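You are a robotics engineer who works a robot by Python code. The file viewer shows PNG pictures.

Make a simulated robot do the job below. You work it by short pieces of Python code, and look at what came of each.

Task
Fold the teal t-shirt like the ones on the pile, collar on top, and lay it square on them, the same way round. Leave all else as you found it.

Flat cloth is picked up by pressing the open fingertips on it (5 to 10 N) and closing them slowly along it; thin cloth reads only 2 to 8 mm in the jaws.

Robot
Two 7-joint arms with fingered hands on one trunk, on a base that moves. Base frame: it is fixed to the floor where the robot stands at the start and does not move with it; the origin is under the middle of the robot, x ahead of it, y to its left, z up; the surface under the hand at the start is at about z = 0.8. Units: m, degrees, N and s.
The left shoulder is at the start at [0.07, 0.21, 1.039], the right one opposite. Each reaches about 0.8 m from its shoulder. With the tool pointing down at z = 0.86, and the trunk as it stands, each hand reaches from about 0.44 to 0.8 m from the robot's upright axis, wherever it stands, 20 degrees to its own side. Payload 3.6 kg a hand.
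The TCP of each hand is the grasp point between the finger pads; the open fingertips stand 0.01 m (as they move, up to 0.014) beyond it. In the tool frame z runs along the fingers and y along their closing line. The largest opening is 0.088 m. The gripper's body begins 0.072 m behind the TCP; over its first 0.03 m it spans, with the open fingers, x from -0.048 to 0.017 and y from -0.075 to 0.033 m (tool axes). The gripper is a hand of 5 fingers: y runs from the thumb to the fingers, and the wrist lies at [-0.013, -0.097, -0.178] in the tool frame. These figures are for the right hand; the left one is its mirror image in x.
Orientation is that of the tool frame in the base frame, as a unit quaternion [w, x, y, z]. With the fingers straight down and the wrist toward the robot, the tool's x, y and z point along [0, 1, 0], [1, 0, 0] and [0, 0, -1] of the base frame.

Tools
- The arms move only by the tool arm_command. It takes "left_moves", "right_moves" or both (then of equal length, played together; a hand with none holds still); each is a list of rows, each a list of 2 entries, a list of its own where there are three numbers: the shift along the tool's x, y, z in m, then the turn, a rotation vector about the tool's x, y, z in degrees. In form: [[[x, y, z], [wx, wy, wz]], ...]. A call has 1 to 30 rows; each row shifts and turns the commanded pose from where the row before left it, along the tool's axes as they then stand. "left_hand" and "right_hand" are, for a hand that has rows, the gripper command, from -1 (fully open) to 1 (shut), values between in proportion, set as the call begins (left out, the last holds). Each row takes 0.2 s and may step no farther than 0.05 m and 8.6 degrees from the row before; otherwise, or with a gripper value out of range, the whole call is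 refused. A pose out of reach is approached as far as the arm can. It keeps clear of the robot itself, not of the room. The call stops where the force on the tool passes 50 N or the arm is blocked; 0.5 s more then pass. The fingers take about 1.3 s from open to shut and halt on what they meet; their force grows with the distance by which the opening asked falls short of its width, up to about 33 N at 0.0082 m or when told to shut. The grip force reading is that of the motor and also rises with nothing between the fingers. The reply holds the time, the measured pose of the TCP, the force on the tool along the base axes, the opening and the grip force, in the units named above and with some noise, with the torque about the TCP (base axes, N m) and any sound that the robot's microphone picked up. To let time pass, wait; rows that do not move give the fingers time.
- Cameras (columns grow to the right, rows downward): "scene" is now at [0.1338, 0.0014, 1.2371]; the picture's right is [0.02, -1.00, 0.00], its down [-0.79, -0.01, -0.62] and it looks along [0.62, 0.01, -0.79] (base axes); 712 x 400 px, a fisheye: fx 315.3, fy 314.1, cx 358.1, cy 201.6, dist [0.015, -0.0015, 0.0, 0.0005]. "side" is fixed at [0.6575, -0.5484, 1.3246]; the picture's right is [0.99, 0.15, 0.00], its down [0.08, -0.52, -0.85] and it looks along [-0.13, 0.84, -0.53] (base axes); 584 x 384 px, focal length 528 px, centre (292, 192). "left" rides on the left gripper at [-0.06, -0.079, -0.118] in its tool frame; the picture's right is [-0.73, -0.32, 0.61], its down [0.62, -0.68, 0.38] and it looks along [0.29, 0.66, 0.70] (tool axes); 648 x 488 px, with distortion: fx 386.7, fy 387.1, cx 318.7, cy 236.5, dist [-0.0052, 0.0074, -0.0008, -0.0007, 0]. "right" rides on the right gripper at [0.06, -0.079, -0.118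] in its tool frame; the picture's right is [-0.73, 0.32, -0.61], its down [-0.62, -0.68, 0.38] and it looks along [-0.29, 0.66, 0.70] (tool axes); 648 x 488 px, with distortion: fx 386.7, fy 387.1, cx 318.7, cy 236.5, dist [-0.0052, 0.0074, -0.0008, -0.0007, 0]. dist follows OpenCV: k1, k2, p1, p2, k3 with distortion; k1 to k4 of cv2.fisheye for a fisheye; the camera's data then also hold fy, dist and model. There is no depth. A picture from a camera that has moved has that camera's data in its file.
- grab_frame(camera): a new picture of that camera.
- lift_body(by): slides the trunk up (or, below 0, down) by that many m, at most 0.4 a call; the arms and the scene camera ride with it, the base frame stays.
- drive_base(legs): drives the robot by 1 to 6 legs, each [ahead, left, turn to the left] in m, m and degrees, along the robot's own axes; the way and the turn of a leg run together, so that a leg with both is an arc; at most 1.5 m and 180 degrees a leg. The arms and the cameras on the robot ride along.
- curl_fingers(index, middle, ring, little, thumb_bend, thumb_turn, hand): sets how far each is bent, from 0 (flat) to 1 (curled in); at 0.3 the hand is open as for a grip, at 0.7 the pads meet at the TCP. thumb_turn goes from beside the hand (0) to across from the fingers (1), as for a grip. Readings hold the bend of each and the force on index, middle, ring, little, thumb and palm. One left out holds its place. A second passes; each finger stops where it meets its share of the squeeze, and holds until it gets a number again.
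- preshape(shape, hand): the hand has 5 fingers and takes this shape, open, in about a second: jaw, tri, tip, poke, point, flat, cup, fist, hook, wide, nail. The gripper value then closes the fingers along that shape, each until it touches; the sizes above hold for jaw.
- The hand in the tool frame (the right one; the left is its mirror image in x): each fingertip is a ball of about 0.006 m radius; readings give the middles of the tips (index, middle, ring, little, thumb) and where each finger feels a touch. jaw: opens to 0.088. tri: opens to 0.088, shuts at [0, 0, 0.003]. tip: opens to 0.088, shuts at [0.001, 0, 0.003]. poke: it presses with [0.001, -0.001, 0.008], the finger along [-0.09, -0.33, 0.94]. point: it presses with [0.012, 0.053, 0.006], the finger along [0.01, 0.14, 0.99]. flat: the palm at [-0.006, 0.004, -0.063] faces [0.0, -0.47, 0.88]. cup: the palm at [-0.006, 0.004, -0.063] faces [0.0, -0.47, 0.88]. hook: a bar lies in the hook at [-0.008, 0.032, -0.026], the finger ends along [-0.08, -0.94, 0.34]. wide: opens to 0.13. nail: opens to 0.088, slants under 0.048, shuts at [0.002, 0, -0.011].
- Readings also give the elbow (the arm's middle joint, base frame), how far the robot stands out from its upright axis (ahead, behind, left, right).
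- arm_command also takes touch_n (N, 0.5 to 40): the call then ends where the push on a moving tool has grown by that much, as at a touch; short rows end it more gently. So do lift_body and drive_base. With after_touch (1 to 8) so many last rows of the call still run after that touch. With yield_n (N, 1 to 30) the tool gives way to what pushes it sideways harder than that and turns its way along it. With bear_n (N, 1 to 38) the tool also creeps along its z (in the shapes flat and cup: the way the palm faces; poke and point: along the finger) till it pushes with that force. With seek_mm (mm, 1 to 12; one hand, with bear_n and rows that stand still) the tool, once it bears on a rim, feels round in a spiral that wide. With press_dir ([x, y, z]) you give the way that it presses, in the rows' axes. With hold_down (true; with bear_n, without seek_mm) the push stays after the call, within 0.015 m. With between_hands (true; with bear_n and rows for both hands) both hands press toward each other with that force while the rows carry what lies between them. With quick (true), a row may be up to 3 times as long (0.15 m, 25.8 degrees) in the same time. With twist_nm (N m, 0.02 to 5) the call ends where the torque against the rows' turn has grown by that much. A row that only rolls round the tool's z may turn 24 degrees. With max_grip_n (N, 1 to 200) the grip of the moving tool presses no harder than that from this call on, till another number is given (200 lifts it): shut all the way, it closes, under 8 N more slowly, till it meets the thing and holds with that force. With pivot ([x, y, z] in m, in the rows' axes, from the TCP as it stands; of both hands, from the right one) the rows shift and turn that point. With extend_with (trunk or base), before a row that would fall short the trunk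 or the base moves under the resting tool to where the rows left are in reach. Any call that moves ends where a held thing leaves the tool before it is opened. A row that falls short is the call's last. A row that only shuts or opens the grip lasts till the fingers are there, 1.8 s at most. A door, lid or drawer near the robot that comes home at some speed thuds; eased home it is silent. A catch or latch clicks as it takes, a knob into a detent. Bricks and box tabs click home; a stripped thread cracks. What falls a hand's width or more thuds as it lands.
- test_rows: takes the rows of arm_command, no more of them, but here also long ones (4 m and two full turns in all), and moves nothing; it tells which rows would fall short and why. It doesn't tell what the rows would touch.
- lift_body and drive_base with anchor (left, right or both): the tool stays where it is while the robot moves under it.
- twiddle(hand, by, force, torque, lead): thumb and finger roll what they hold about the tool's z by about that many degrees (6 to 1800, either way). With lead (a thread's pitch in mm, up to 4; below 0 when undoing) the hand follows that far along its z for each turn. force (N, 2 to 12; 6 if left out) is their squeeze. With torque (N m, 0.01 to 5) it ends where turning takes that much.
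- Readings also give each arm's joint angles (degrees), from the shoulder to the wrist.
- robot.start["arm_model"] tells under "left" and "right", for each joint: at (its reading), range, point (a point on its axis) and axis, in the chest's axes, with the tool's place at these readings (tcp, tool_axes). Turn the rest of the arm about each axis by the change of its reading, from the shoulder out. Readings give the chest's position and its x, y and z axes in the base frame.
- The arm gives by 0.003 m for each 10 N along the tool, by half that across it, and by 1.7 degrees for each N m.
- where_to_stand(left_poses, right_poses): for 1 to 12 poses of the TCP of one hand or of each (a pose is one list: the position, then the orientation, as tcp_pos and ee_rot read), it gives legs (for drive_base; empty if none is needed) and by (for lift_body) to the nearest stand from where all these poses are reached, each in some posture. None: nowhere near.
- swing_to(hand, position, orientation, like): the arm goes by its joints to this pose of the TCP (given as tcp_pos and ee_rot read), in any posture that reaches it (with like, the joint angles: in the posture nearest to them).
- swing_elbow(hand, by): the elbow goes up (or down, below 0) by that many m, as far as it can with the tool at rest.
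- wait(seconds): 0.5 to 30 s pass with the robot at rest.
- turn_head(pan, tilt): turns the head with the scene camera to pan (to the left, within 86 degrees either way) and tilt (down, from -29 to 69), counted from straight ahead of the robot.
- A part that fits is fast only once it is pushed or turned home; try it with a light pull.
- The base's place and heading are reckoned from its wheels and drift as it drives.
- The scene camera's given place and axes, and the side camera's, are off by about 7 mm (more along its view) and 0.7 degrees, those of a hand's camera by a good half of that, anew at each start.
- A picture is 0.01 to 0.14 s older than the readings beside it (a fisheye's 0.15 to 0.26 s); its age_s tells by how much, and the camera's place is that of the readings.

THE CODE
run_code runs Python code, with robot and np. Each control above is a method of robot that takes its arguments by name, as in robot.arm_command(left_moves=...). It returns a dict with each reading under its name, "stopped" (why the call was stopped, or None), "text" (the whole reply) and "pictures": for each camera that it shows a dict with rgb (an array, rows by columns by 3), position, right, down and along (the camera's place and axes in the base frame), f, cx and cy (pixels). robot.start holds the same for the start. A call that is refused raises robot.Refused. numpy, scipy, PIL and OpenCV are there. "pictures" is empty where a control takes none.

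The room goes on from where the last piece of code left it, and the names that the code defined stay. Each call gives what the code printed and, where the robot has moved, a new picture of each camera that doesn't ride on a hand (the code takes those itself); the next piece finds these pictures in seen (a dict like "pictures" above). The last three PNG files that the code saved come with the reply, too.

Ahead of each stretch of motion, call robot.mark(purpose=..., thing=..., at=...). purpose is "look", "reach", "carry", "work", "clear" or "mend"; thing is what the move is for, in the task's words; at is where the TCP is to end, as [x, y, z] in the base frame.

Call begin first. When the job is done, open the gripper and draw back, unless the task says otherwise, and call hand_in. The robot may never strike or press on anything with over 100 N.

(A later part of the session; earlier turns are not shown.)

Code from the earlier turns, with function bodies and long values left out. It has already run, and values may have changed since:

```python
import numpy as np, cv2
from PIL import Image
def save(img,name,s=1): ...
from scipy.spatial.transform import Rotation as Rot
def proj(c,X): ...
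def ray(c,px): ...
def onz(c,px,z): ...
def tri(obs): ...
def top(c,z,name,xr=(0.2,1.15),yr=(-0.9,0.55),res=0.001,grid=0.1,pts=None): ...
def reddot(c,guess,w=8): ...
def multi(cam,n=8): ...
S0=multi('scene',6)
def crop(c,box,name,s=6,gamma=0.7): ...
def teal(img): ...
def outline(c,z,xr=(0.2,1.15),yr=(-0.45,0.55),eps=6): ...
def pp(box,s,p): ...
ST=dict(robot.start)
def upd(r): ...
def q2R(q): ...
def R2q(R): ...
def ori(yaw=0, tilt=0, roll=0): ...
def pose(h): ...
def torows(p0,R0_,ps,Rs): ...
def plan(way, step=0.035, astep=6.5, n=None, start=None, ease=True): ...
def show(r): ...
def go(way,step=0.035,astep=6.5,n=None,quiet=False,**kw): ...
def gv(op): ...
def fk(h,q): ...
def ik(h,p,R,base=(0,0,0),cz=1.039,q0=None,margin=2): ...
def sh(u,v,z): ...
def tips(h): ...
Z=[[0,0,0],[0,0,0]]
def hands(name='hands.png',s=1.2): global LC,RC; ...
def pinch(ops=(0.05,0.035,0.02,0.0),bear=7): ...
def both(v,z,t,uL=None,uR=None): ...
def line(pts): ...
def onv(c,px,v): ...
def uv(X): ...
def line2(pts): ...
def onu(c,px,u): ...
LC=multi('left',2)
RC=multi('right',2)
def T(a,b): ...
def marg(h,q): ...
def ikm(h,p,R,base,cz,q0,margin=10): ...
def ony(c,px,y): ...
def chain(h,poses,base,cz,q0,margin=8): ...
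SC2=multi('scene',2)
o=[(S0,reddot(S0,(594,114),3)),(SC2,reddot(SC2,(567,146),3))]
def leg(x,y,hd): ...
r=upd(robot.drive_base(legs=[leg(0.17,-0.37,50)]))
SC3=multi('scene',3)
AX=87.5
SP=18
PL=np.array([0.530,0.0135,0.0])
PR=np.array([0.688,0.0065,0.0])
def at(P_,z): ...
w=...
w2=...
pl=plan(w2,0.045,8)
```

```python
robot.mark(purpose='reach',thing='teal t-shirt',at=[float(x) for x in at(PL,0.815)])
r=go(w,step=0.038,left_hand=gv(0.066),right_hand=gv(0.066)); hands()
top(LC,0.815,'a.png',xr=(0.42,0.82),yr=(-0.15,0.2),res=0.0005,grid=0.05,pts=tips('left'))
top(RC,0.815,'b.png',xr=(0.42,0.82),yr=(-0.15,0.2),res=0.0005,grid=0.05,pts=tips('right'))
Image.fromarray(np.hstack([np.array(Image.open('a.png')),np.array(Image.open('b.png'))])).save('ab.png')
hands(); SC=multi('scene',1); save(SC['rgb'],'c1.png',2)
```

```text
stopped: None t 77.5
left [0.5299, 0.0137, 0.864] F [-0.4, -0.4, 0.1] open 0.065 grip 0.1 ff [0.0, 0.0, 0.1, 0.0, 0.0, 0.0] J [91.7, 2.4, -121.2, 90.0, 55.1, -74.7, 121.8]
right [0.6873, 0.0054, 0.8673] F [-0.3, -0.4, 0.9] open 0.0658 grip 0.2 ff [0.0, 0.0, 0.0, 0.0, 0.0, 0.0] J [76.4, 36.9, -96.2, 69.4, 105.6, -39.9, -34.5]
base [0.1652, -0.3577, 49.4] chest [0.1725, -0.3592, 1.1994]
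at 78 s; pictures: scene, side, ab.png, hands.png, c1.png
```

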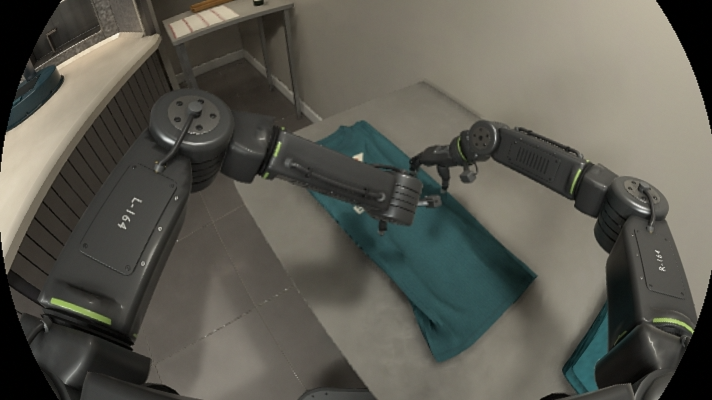

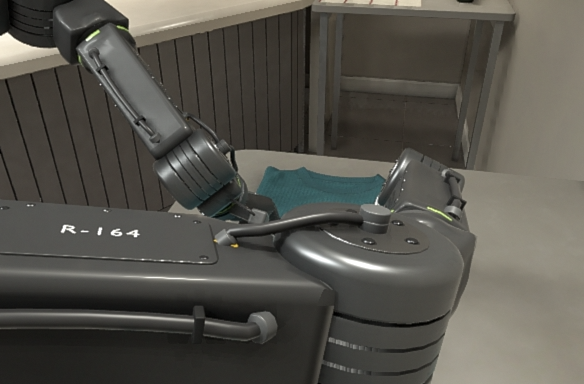

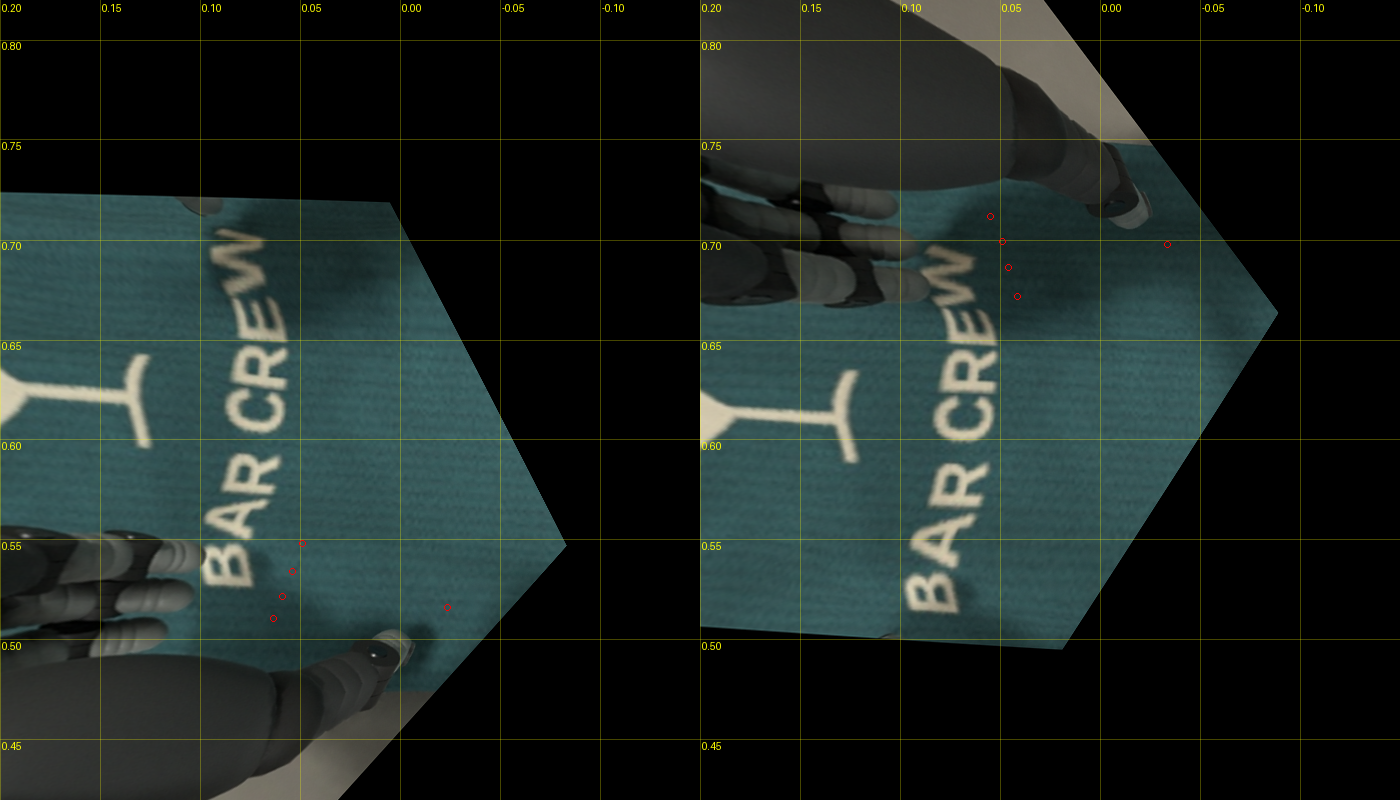

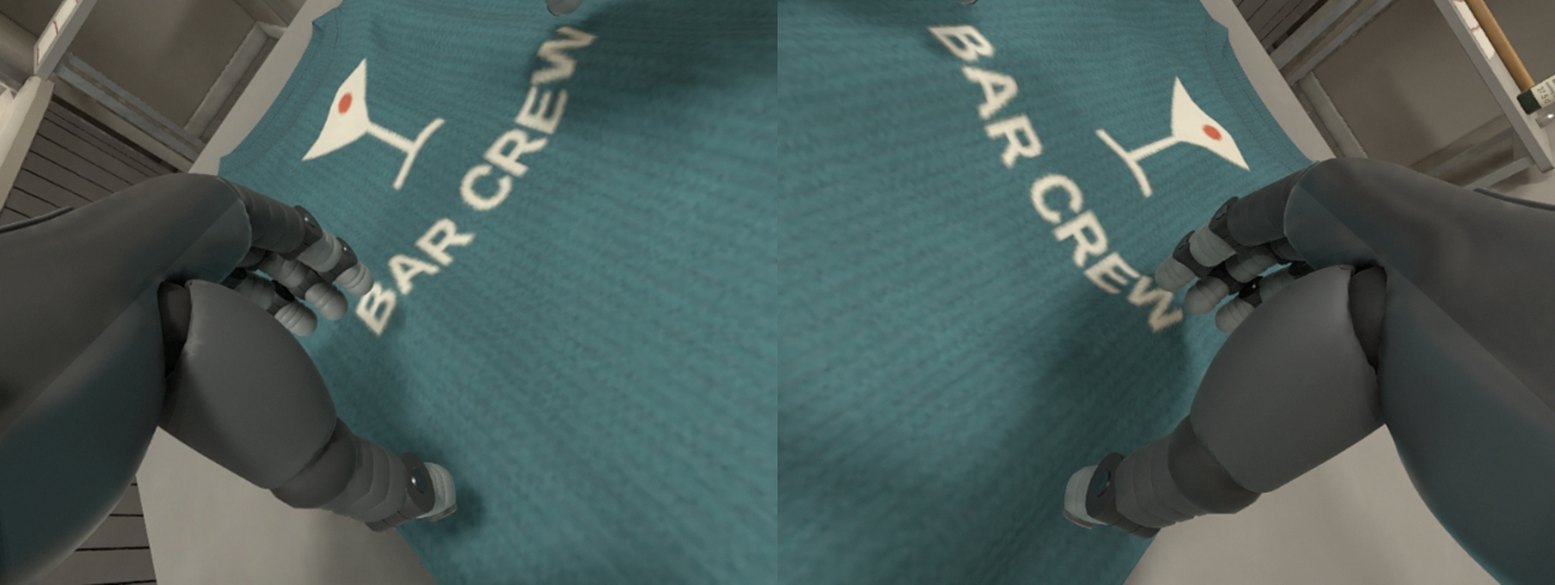

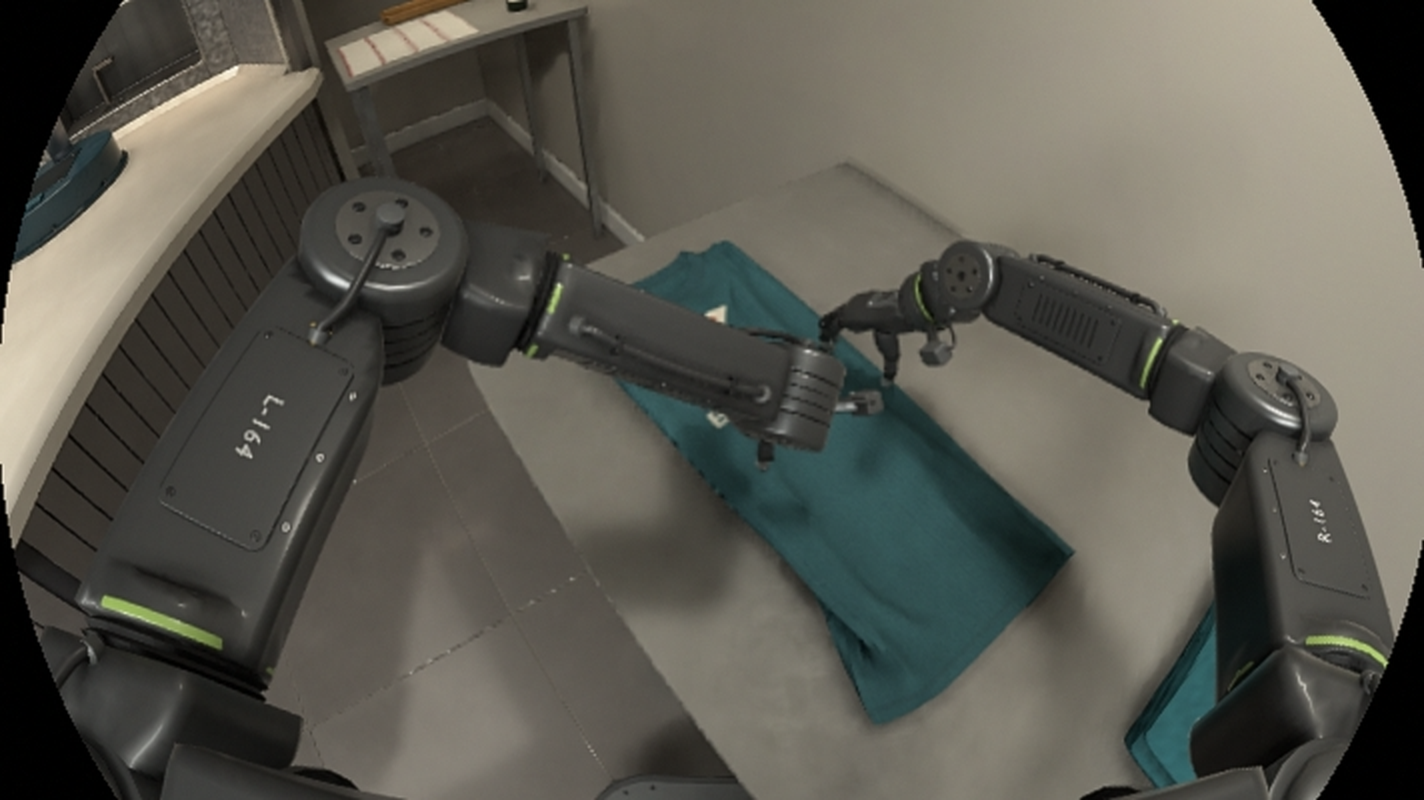

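```python
PR=np.array([0.692,0.0065,0.0])
r=go({'left':[(at(PL,0.821),ori(AX-SP))],'right':[(at(PR,0.821),ori(AX+SP))]},step=0.018)
r=upd(robot.arm_command(left_moves=[Z]*7,right_moves=[Z]*7,bear_n=8)); show(r)
robot.mark(purpose='work',thing='teal t-shirt',at=[float(x) for x in at(PL,0.815)])
if min(ST['left_force'][2],ST['right_force'][2])>4.5:
    r=pinch((0.045,0.022,0.0),bear=8); show(r)
hands(); SC=multi('scene',1); save(SC['rgb'],'c1.png',2)
```

```text
stopped: None t 78.9
left [0.5305, 0.014, 0.8211] F [0.0, 0.2, 1.7] open 0.065 grip 0.0 ff [0.1, 0.0, 0.0, 0.1, 0.0, 0.0] J [86.7, 0.3, -124.2, 84.8, 51.8, -71.7, 123.3]
right [0.6942, 0.0081, 0.8192] F [0.2, 1.2, -0.6] open 0.0658 grip 0.1 ff [0.0, 0.0, 0.0, 0.1, 0.0, 0.0] J [71.3, 32.9, -95.8, 60.8, 109.0, -37.2, -42.5]
base [0.1652, -0.3577, 49.4] chest [0.1725, -0.3593, 1.1995]
stopped: None t 81.2
left [0.5305, 0.0141, 0.8135] F [-0.5, -1.3, 8.2] open 0.0676 grip 0.0 ff [0.0, 0.0, 0.0, 0.0, 0.0, 0.0] J [85.4, -0.1, -124.6, 83.2, 50.9, -71.0, 123.1]
right [0.6947, 0.008, 0.8121] F [0.8, -0.3, 9.5] open 0.0656 grip 0.1 ff [0.1, 0.1, 0.0, 0.0, 0.1, 0.1] J [70.0, 32.1, -94.9, 59.1, 109.4, -36.8, -44.1]
base [0.1652, -0.3577, 49.4] chest [0.1702, -0.3615, 1.1999]
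0.045 82.7 None [(0.814, 5.9, 0.0189, 1.8), (0.8118, 5.3, 0.0227, 4.9)]
0.022 84.0 None [(0.8141, 8.8, 0.0209, 0.1), (0.814, 9.3, 0.0203, 0.0)]
0.0 85.1 None [(0.8154, 12.1, 0.0, 0.0), (0.8139, 8.4, 0.0001, 0.2)]
stopped: None t 85.1
left [0.531, 0.0147, 0.8154] F [1.7, 0.8, 12.1] open 0.0 grip 0.0 ff [0.0, 0.0, 0.0, 0.0, 0.1, 0.0] J [85.5, 0.0, -124.5, 83.2, 50.9, -71.0, 123.1]
right [0.6935, 0.0087, 0.8139] F [-0.8, 2.3, 8.4] open 0.0001 grip 0.2 ff [0.0, 0.0, 0.1, 0.0, 0.1, 0.0] J [70.2, 32.0, -95.0, 59.2, 109.3, -37.1, -43.8]
base [0.1652, -0.3577, 49.4] chest [0.1704, -0.3603, 1.1981]
at 86 s; pictures: scene, side, hands.png, c1.png
```

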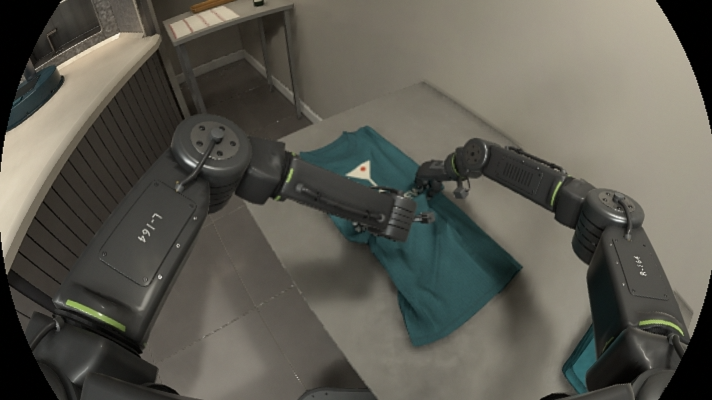

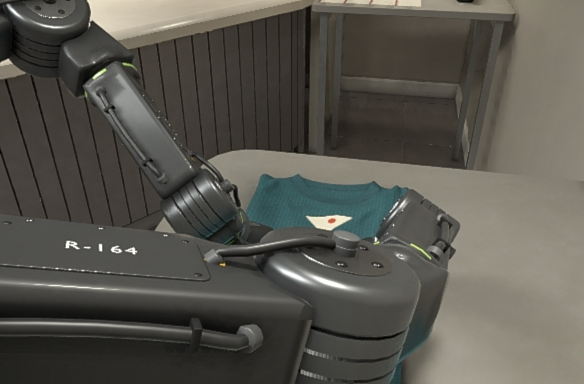

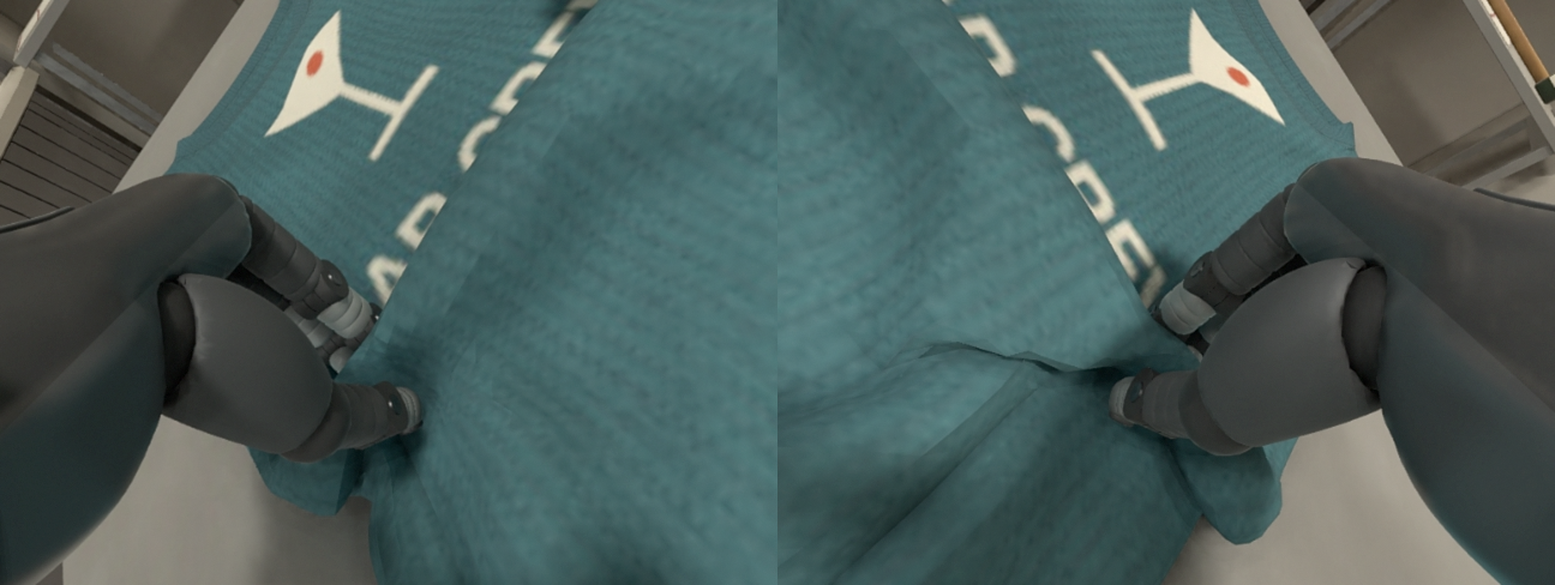

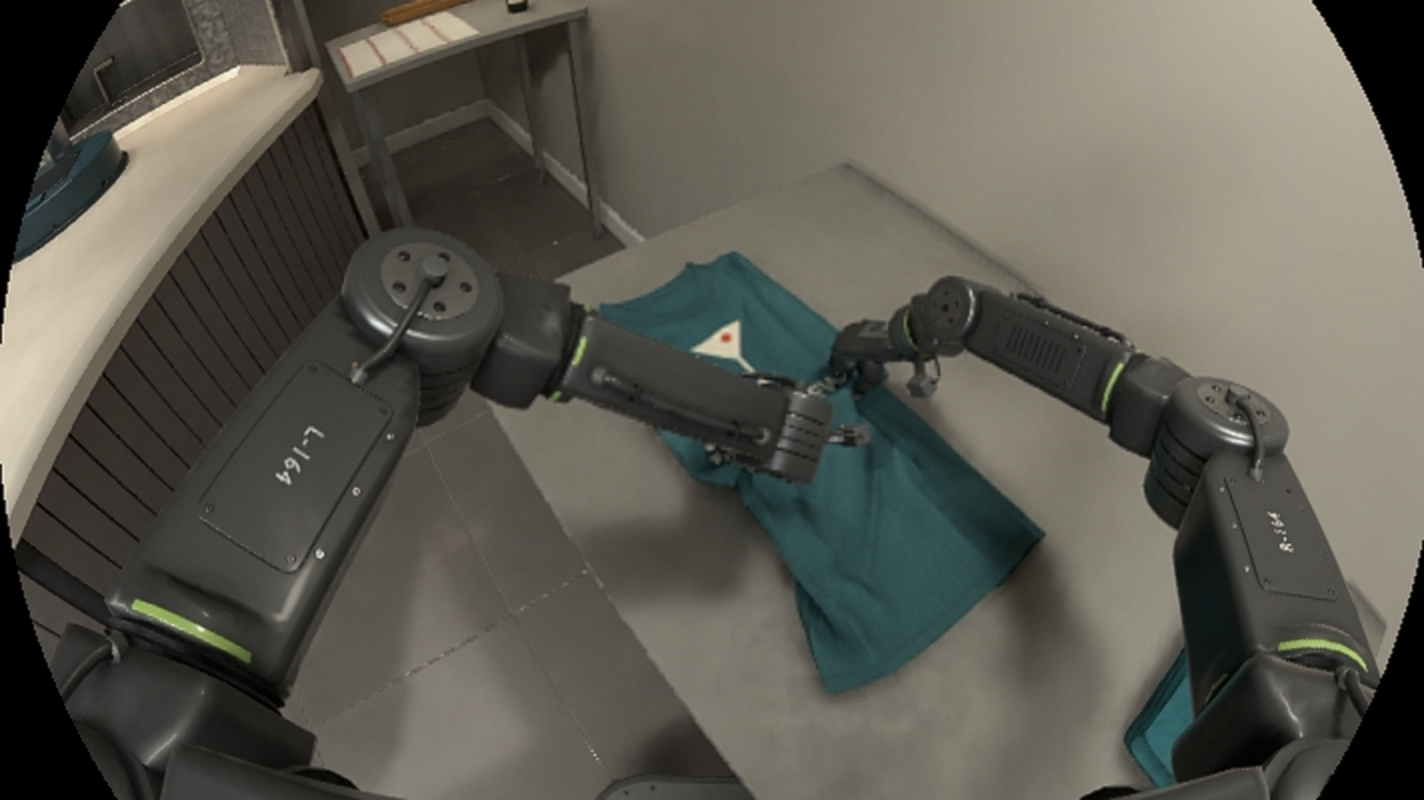

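```python
r=upd(robot.wait(seconds=0.5)); show(r); print(ST['left_fingertips'],ST['right_fingertips'],ST['left_bend'],ST['right_bend'])
hands()
```

```text
stopped: None t 86.7
left [0.5313, 0.0136, 0.8151] F [1.3, -1.2, 8.7] open 0.0 grip 33.0 ff [0.0, 0.1, 0.1, 0.1, 0.1, 0.0] J [85.4, 0.0, -124.4, 83.2, 51.0, -70.9, 123.0]
right [0.6936, 0.0085, 0.8138] F [-0.2, 1.0, 8.4] open 0.0001 grip 32.9 ff [0.1, 0.0, 0.0, 0.1, 0.0, 0.1] J [70.2, 32.0, -94.9, 59.1, 109.3, -37.2, -44.0]
base [0.1652, -0.3577, 49.4] chest [0.1706, -0.3607, 1.1981]
[[-0.0053, 0.003, 0.0037], [0.0089, 0.0025, 0.0043], [0.0248, 0.0009, 0.001], [0.0347, -0.0005, -0.0113], [-0.0007, -0.0119, 0.0034]] [[0.005, 0.0067, 0.0047], [-0.0083, 0.004, 0.0035], [-0.023, 0.0004, 0.0008], [-0.0361, -0.0006, -0.0113], [-0.0001, -0.0102, 0.003]] [0.68, 0.71, 0.71, 0.72, 0.66, 1.0] [0.66, 0.7, 0.71, 0.72, 0.69, 1.0]
at 87 s; pictures: scene, side, hands.png
```

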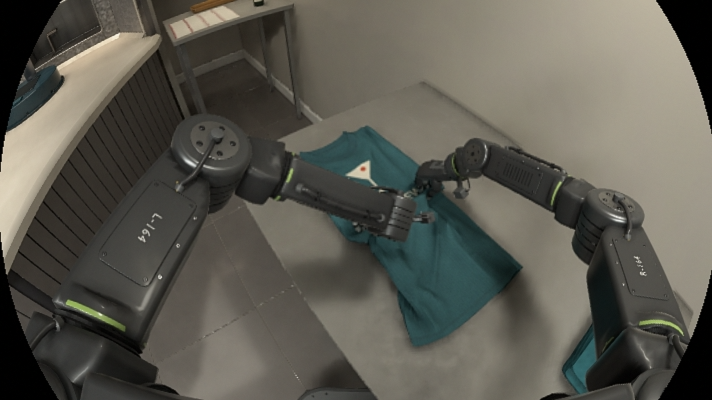

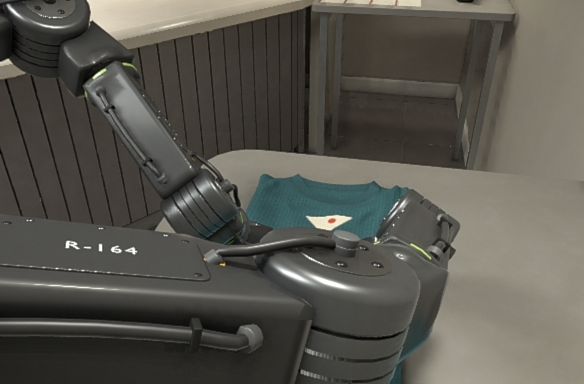

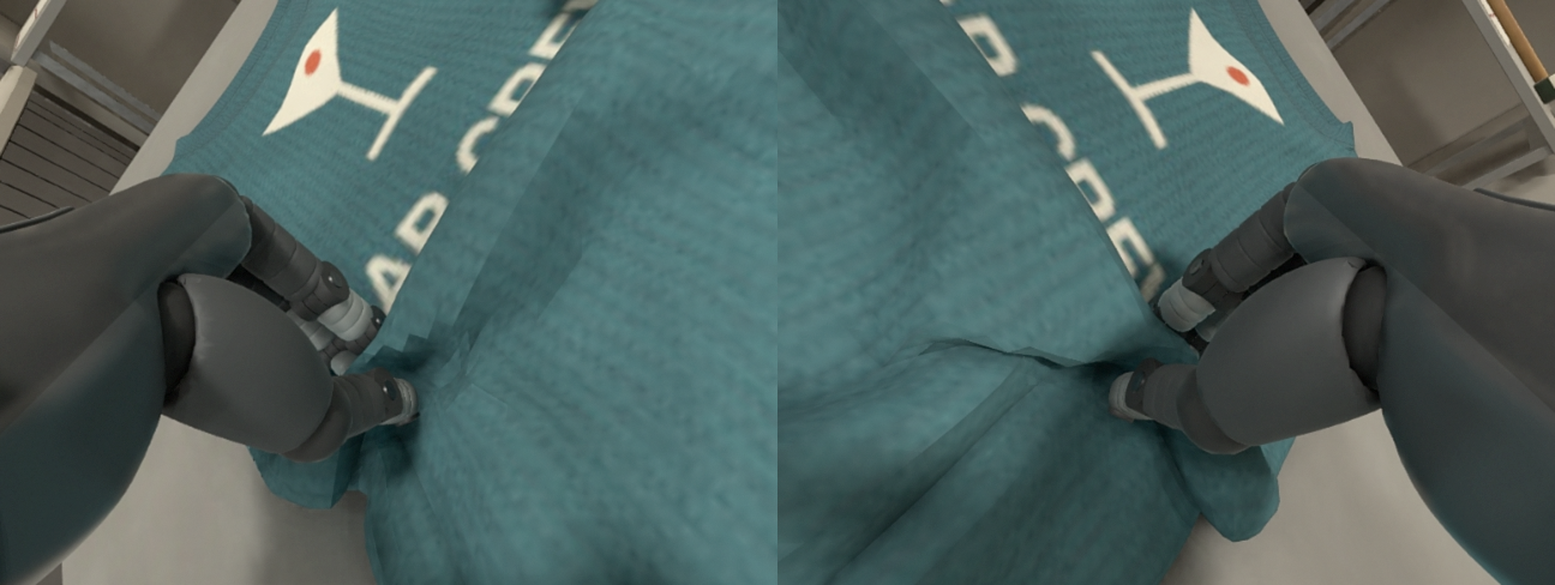

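```python
PL=np.array([0.530,0.0138,0]); PR=np.array([0.694,0.0078,0])
robot.mark(purpose='work',thing='teal t-shirt',at=[float(x) for x in at(PL,1.2)])
r=go({'left':[(at(PL,0.97),ori(AX-SP,4))],'right':[(at(PR,0.97),ori(AX+SP,4))]},step=0.02)
hands(); SC=multi('scene',1); save(SC['rgb'],'c1.png',2)
```

```text
stopped: None t 89.3
left [0.5317, 0.0136, 0.9642] F [1.1, 0.5, 0.2] open 0.0 grip 32.5 ff [0.0, 0.0, 0.0, 0.0, 0.0, 0.0] J [109.7, 1.3, -122.7, 98.4, 67.2, -75.1, 123.6]
right [0.6944, 0.0087, 0.966] F [-1.9, 0.1, -0.2] open 0.0001 grip 33.2 ff [0.0, 0.0, 0.0, 0.1, 0.0, 0.0] J [85.2, 42.2, -93.7, 76.9, 107.5, -45.1, -30.5]
base [0.1652, -0.3577, 49.4] chest [0.1732, -0.359, 1.2004]
at 90 s; pictures: scene, side, hands.png, c1.png
```

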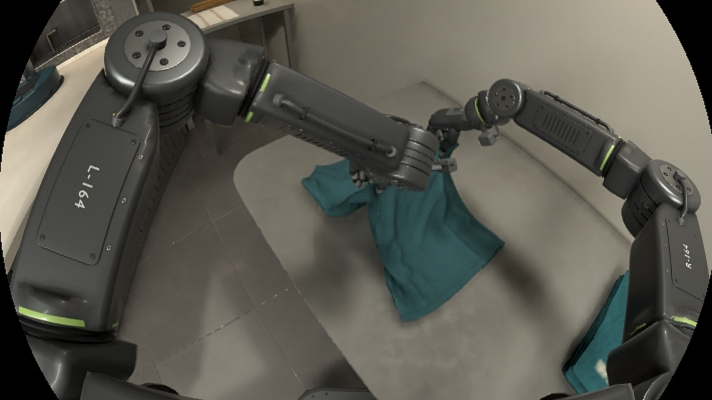

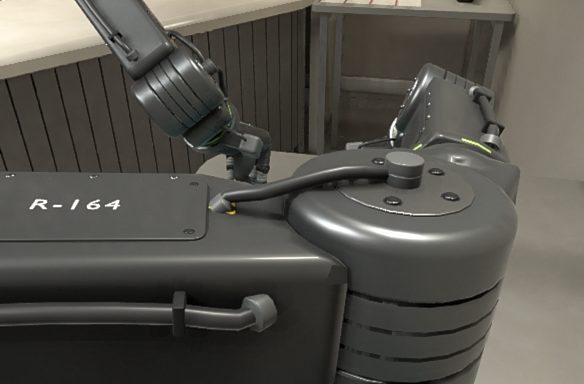

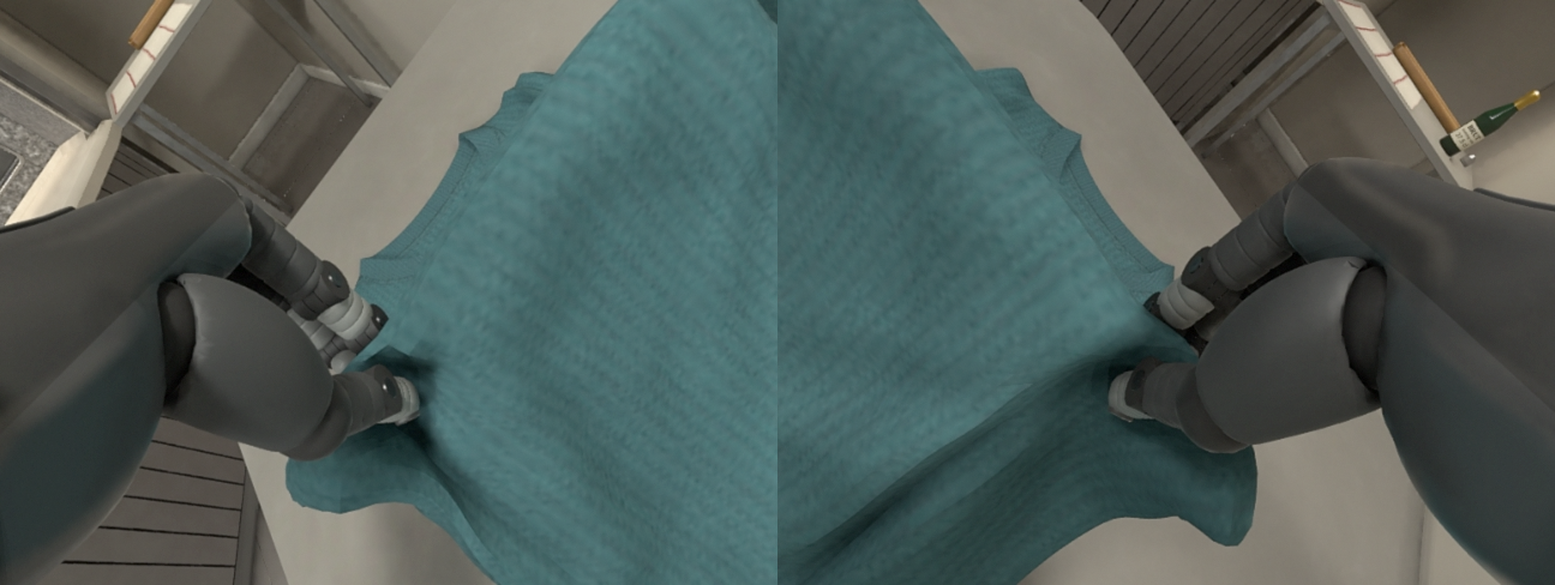

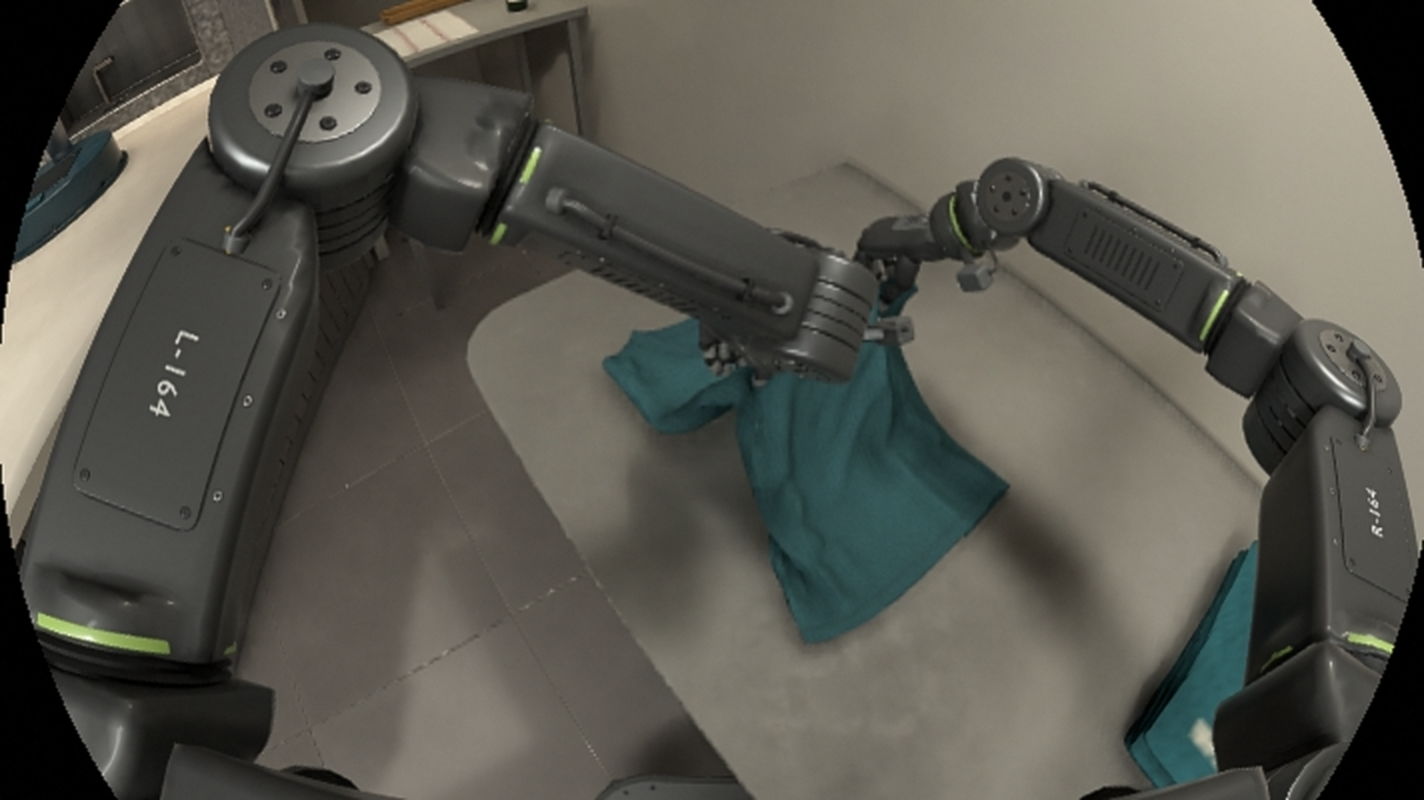

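```python
r=go({'left':[(at(PL,1.10),ori(AX-SP,18))],'right':[(at(PR,1.10),ori(AX+SP,18))]},step=0.02)
hands(); SC=multi('scene',2); crop(SC,(280,60,560,340),'c1.png',4,gamma=0.6)
```

```text
stopped: None t 91.9
left [0.5273, 0.0149, 1.1006] F [2.0, -0.7, 0.0] open 0.0 grip 33.6 ff [0.0, 0.1, 0.0, 0.0, 0.1, 0.0] J [131.0, -0.8, -121.5, 104.6, 75.0, -79.4, 123.9]
right [0.6962, 0.0075, 1.0985] F [-1.3, -0.1, 0.0] open 0.0001 grip 32.9 ff [0.1, 0.0, 0.1, 0.0, 0.0, 0.0] J [93.0, 49.4, -86.8, 83.2, 117.1, -45.6, -31.9]
base [0.1652, -0.3577, 49.4] chest [0.1731, -0.3604, 1.1969]
at 92 s; pictures: scene, side, hands.png, c1.png
```

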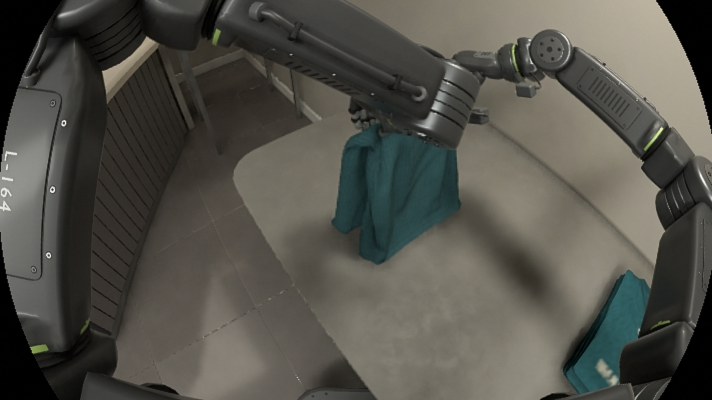

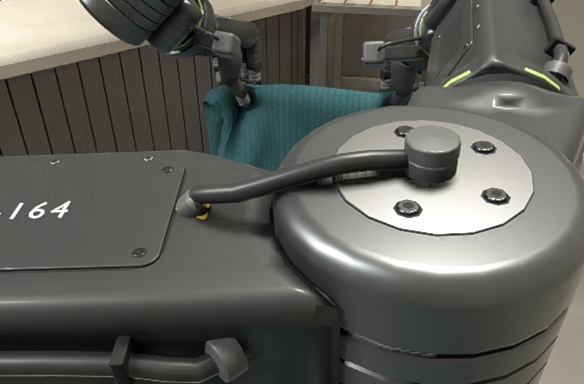

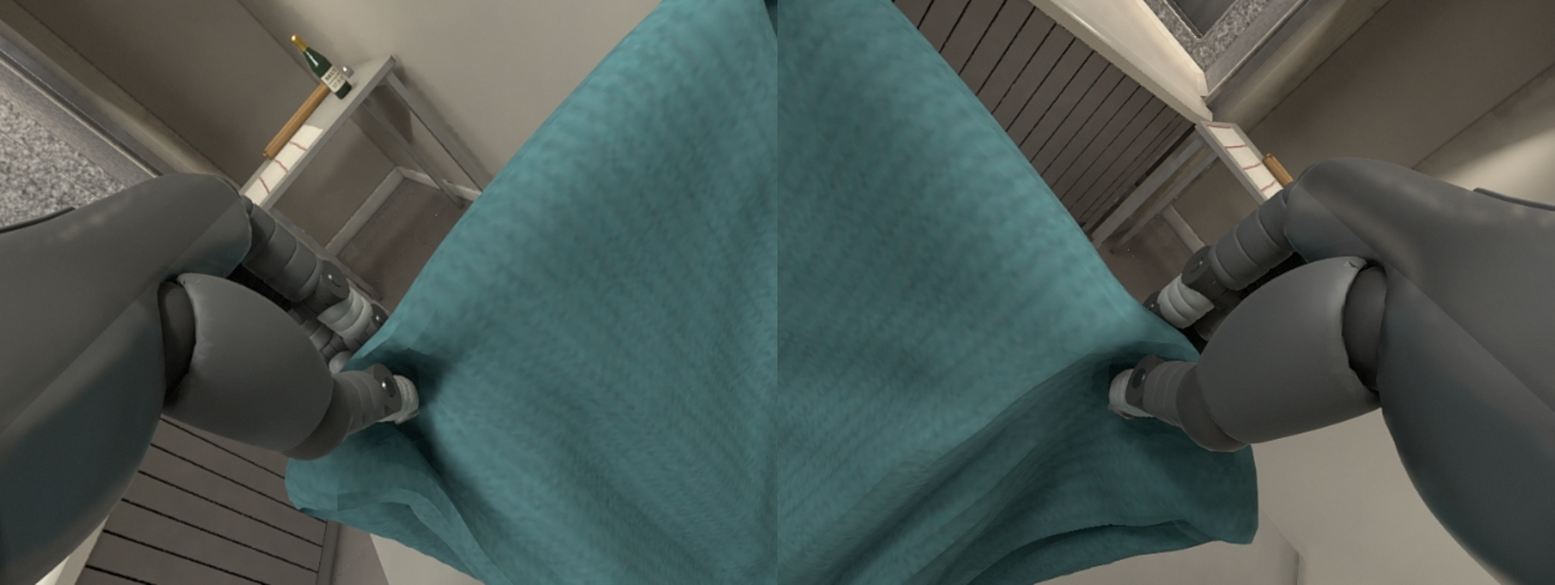

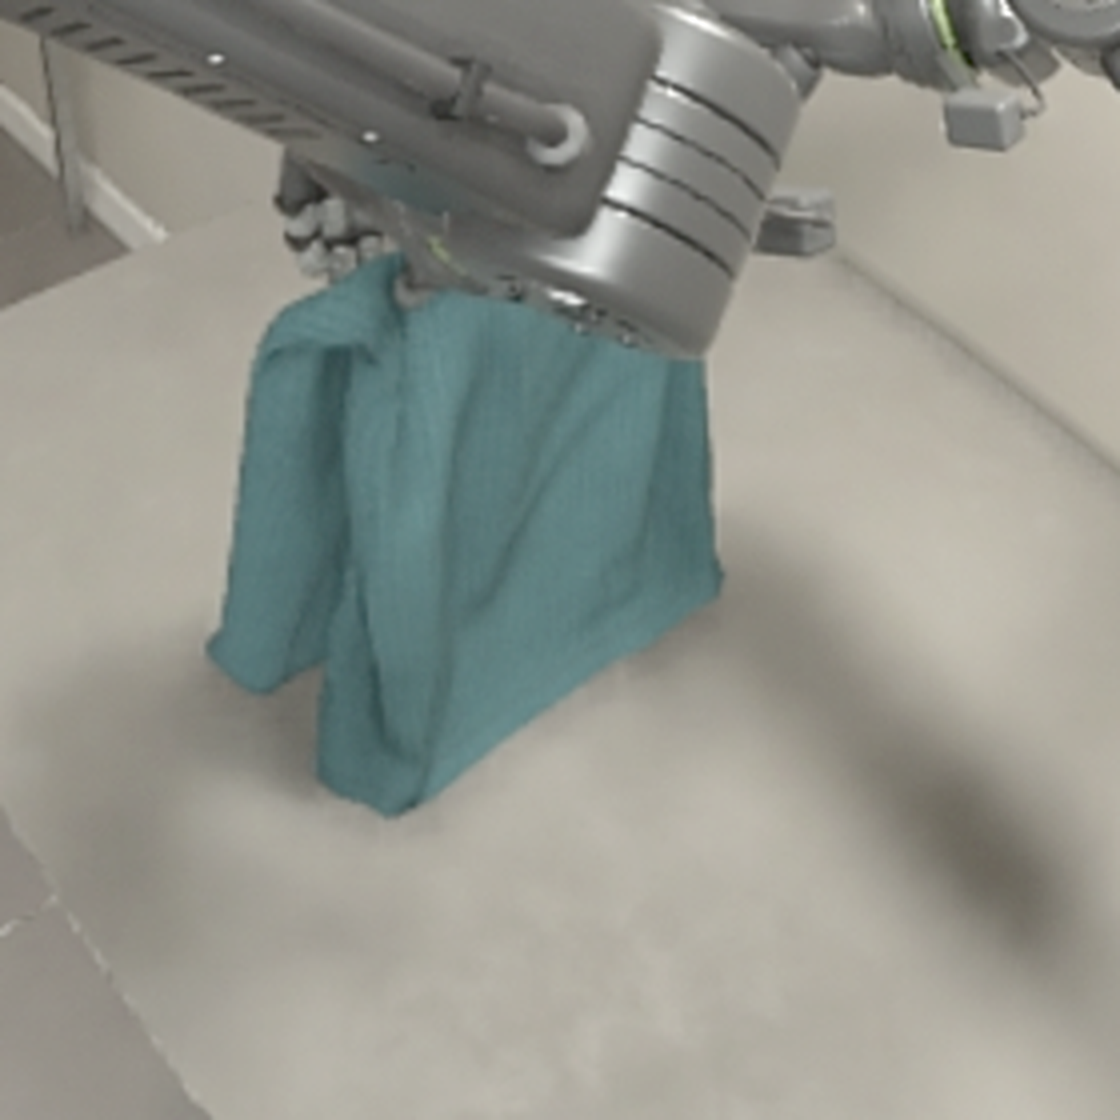

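```python
HS=0.082
def pair(x,y,z,yaw,t,hs=None,sp=None):
    hs=HS if hs is None else hs; sp=SP if sp is None else sp
    n=np.array([-np.sin(np.radians(yaw)),np.cos(np.radians(yaw)),0]); c=np.array([x,y,z])
    return (c+hs*n,ori(yaw-sp,t)),(c-hs*n,ori(yaw+sp,t))
def pairs(pts):
    a=[pair(*p) for p in pts]; return {'left':[x[0] for x in a],'right':[x[1] for x in a]}
def rel(a,l):
    bx,by,bh=ST['robot x, y, heading']; d=Rot.from_euler('z',bh,degrees=True).apply([a,l,0]); return bx+d[0],by+d[1]
x1,y1=rel(0.62,0.0); print(x1,y1)
w=pairs([(0.61,0.025,1.165,78,27),(x1,y1,1.225,49.4,35)])
print(robot.test_rows(**plan(w,0.02,3.5))['text'][:150])
robot.mark(purpose='carry',thing='teal t-shirt',at=[0.59,-0.555,0.89])
r=go(w,step=0.02,astep=3.5)
SC=multi('scene',2); crop(SC,(220,0,500,280),'c1.png',4,gamma=0.6); SD=multi('side',1); save(SD['rgb'],'c2.png',2)
```

```text
0.5686800147048277 0.1130482105476261
every row is in reach
left fingertips at the last pose, as now bent (base frame): [[0.514, 0.164, 1.224], [0.505, 0.177, 1.223], [0.495, 0.187, 1.224]
stopped: None t 96.7
left [0.5074, 0.1657, 1.2241] F [-0.6, -0.2, 0.1] open 0.0 grip 32.7 ff [0.0, 0.0, 0.0, 0.0, 0.0, 0.0] J [133.7, 38.2, -124.3, 108.2, 43.0, -36.7, 88.1]
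right [0.6281, 0.0596, 1.2236] F [-0.1, -0.3, -1.3] open 0.0001 grip 33.2 ff [0.0, 0.0, 0.0, 0.0, 0.1, 0.0] J [108.6, 41.9, -91.8, 107.5, 43.9, -53.3, 67.6]
base [0.1652, -0.3577, 49.4] chest [0.1714, -0.3594, 1.1993]
at 97 s; pictures: scene, side, c1.png, c2.png
```

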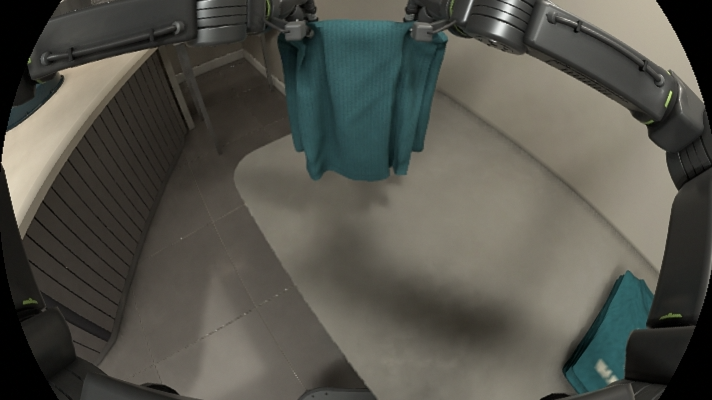

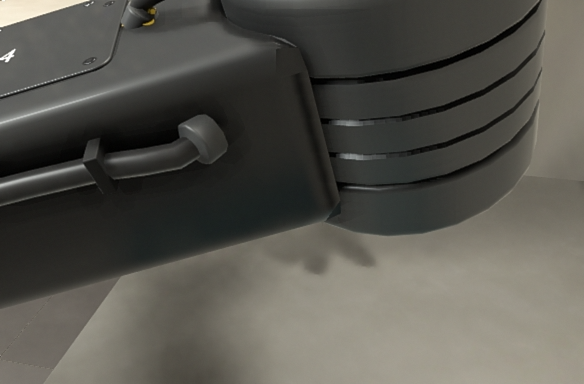

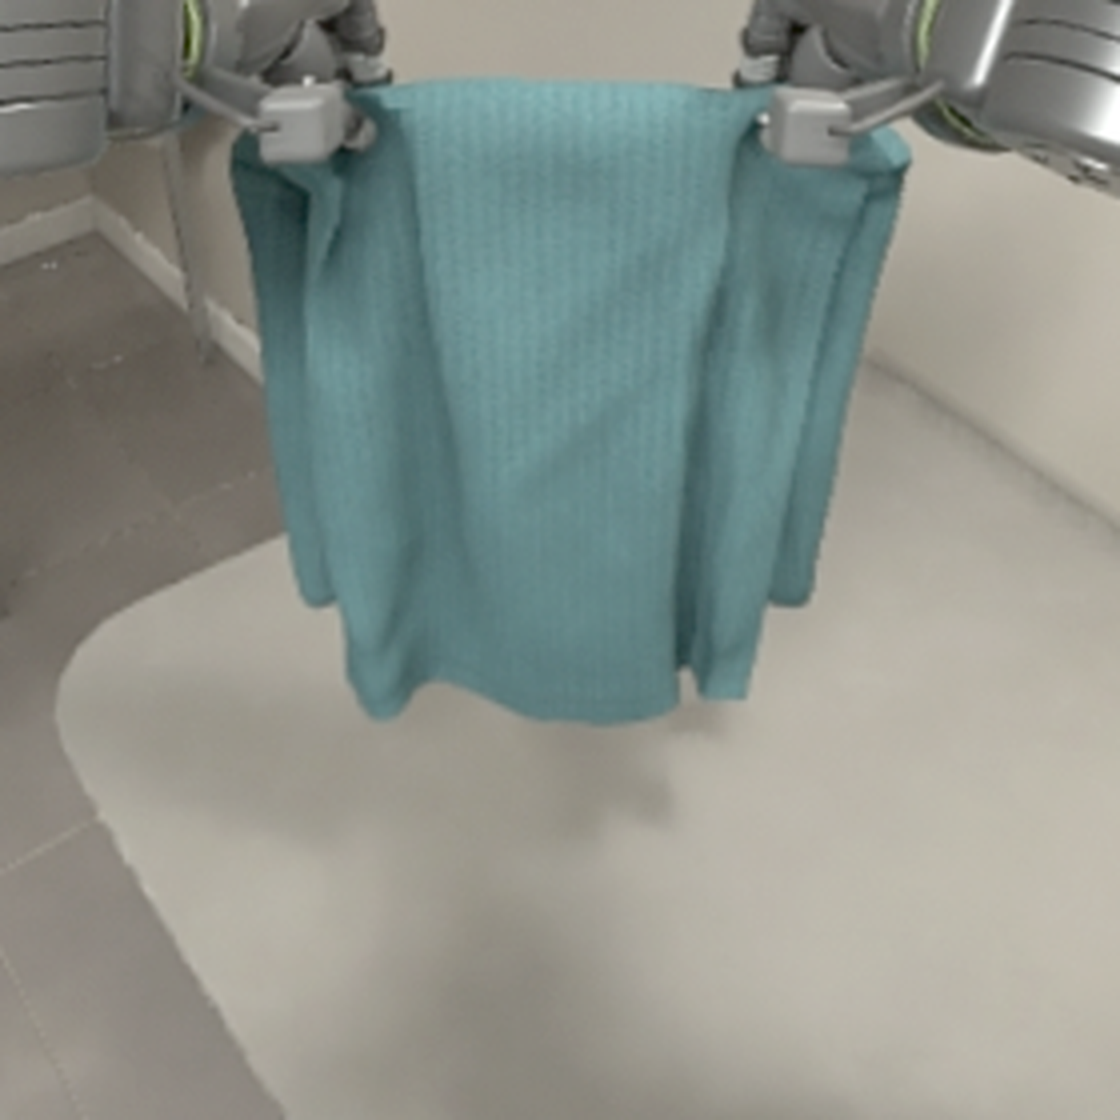

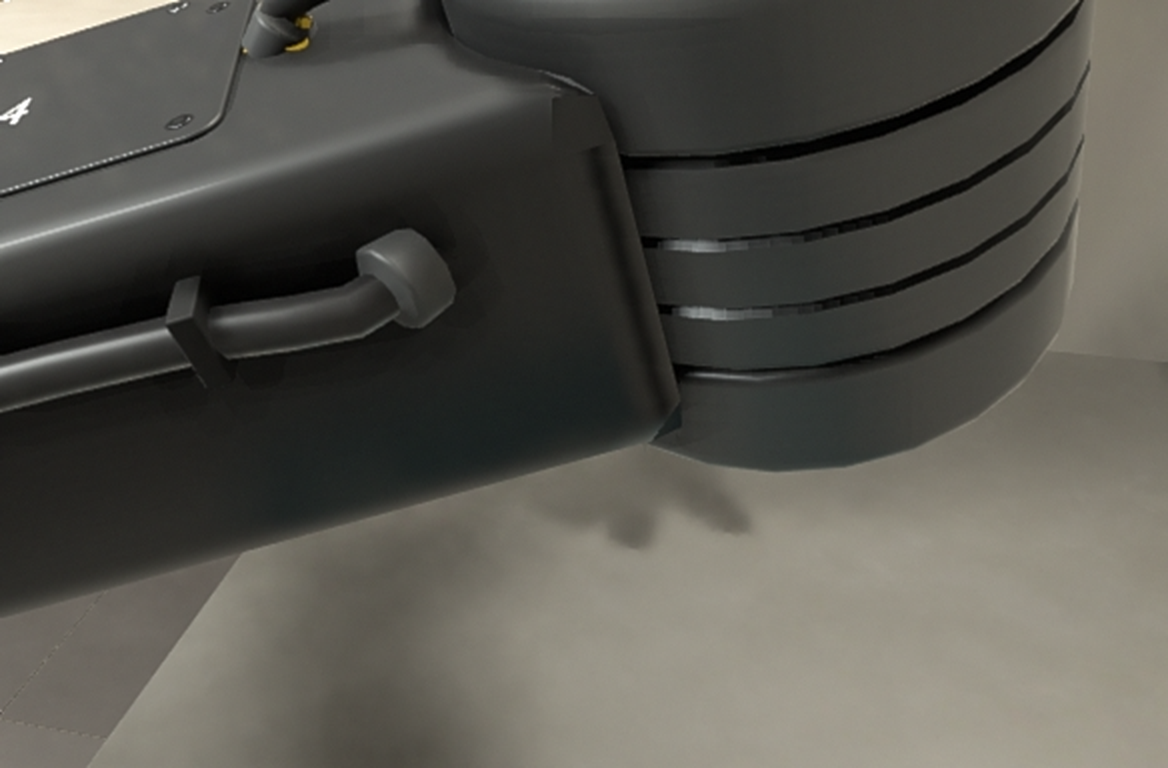

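```python
print(leg(0.15,-0.606,-2.5))
r=upd(robot.drive_base(legs=[leg(0.15,-0.606,-2.5)])); show(r)
SC=multi('scene',3); save(SC['rgb'],'c1.png',2.2); top(SC,0.845,'t_pile.png',xr=(0.4,1.1),yr=(-0.9,-0.35),res=0.0007,grid=0.05)
```

```text
[-0.11670445198136284, -0.2295099953835914, -51.9]
stopped: None t 100.4
left [0.7723, -0.556, 1.2236] F [0.5, -0.7, -0.3] open 0.0 grip 33.3 ff [0.0, 0.0, 0.1, 0.0, 0.0, 0.0] J [133.7, 38.2, -124.3, 108.2, 43.0, -36.8, 88.2]
right [0.7654, -0.7165, 1.2247] F [0.1, 0.3, -0.1] open 0.0001 grip 33.2 ff [0.1, 0.0, 0.0, 0.0, 0.0, 0.1] J [108.5, 42.0, -91.8, 107.5, 43.8, -53.3, 67.7]
base [0.1494, -0.6095, -3.4] chest [0.1539, -0.6082, 1.1995]
at 101 s; pictures: scene, side, c1.png, t_pile.png
```

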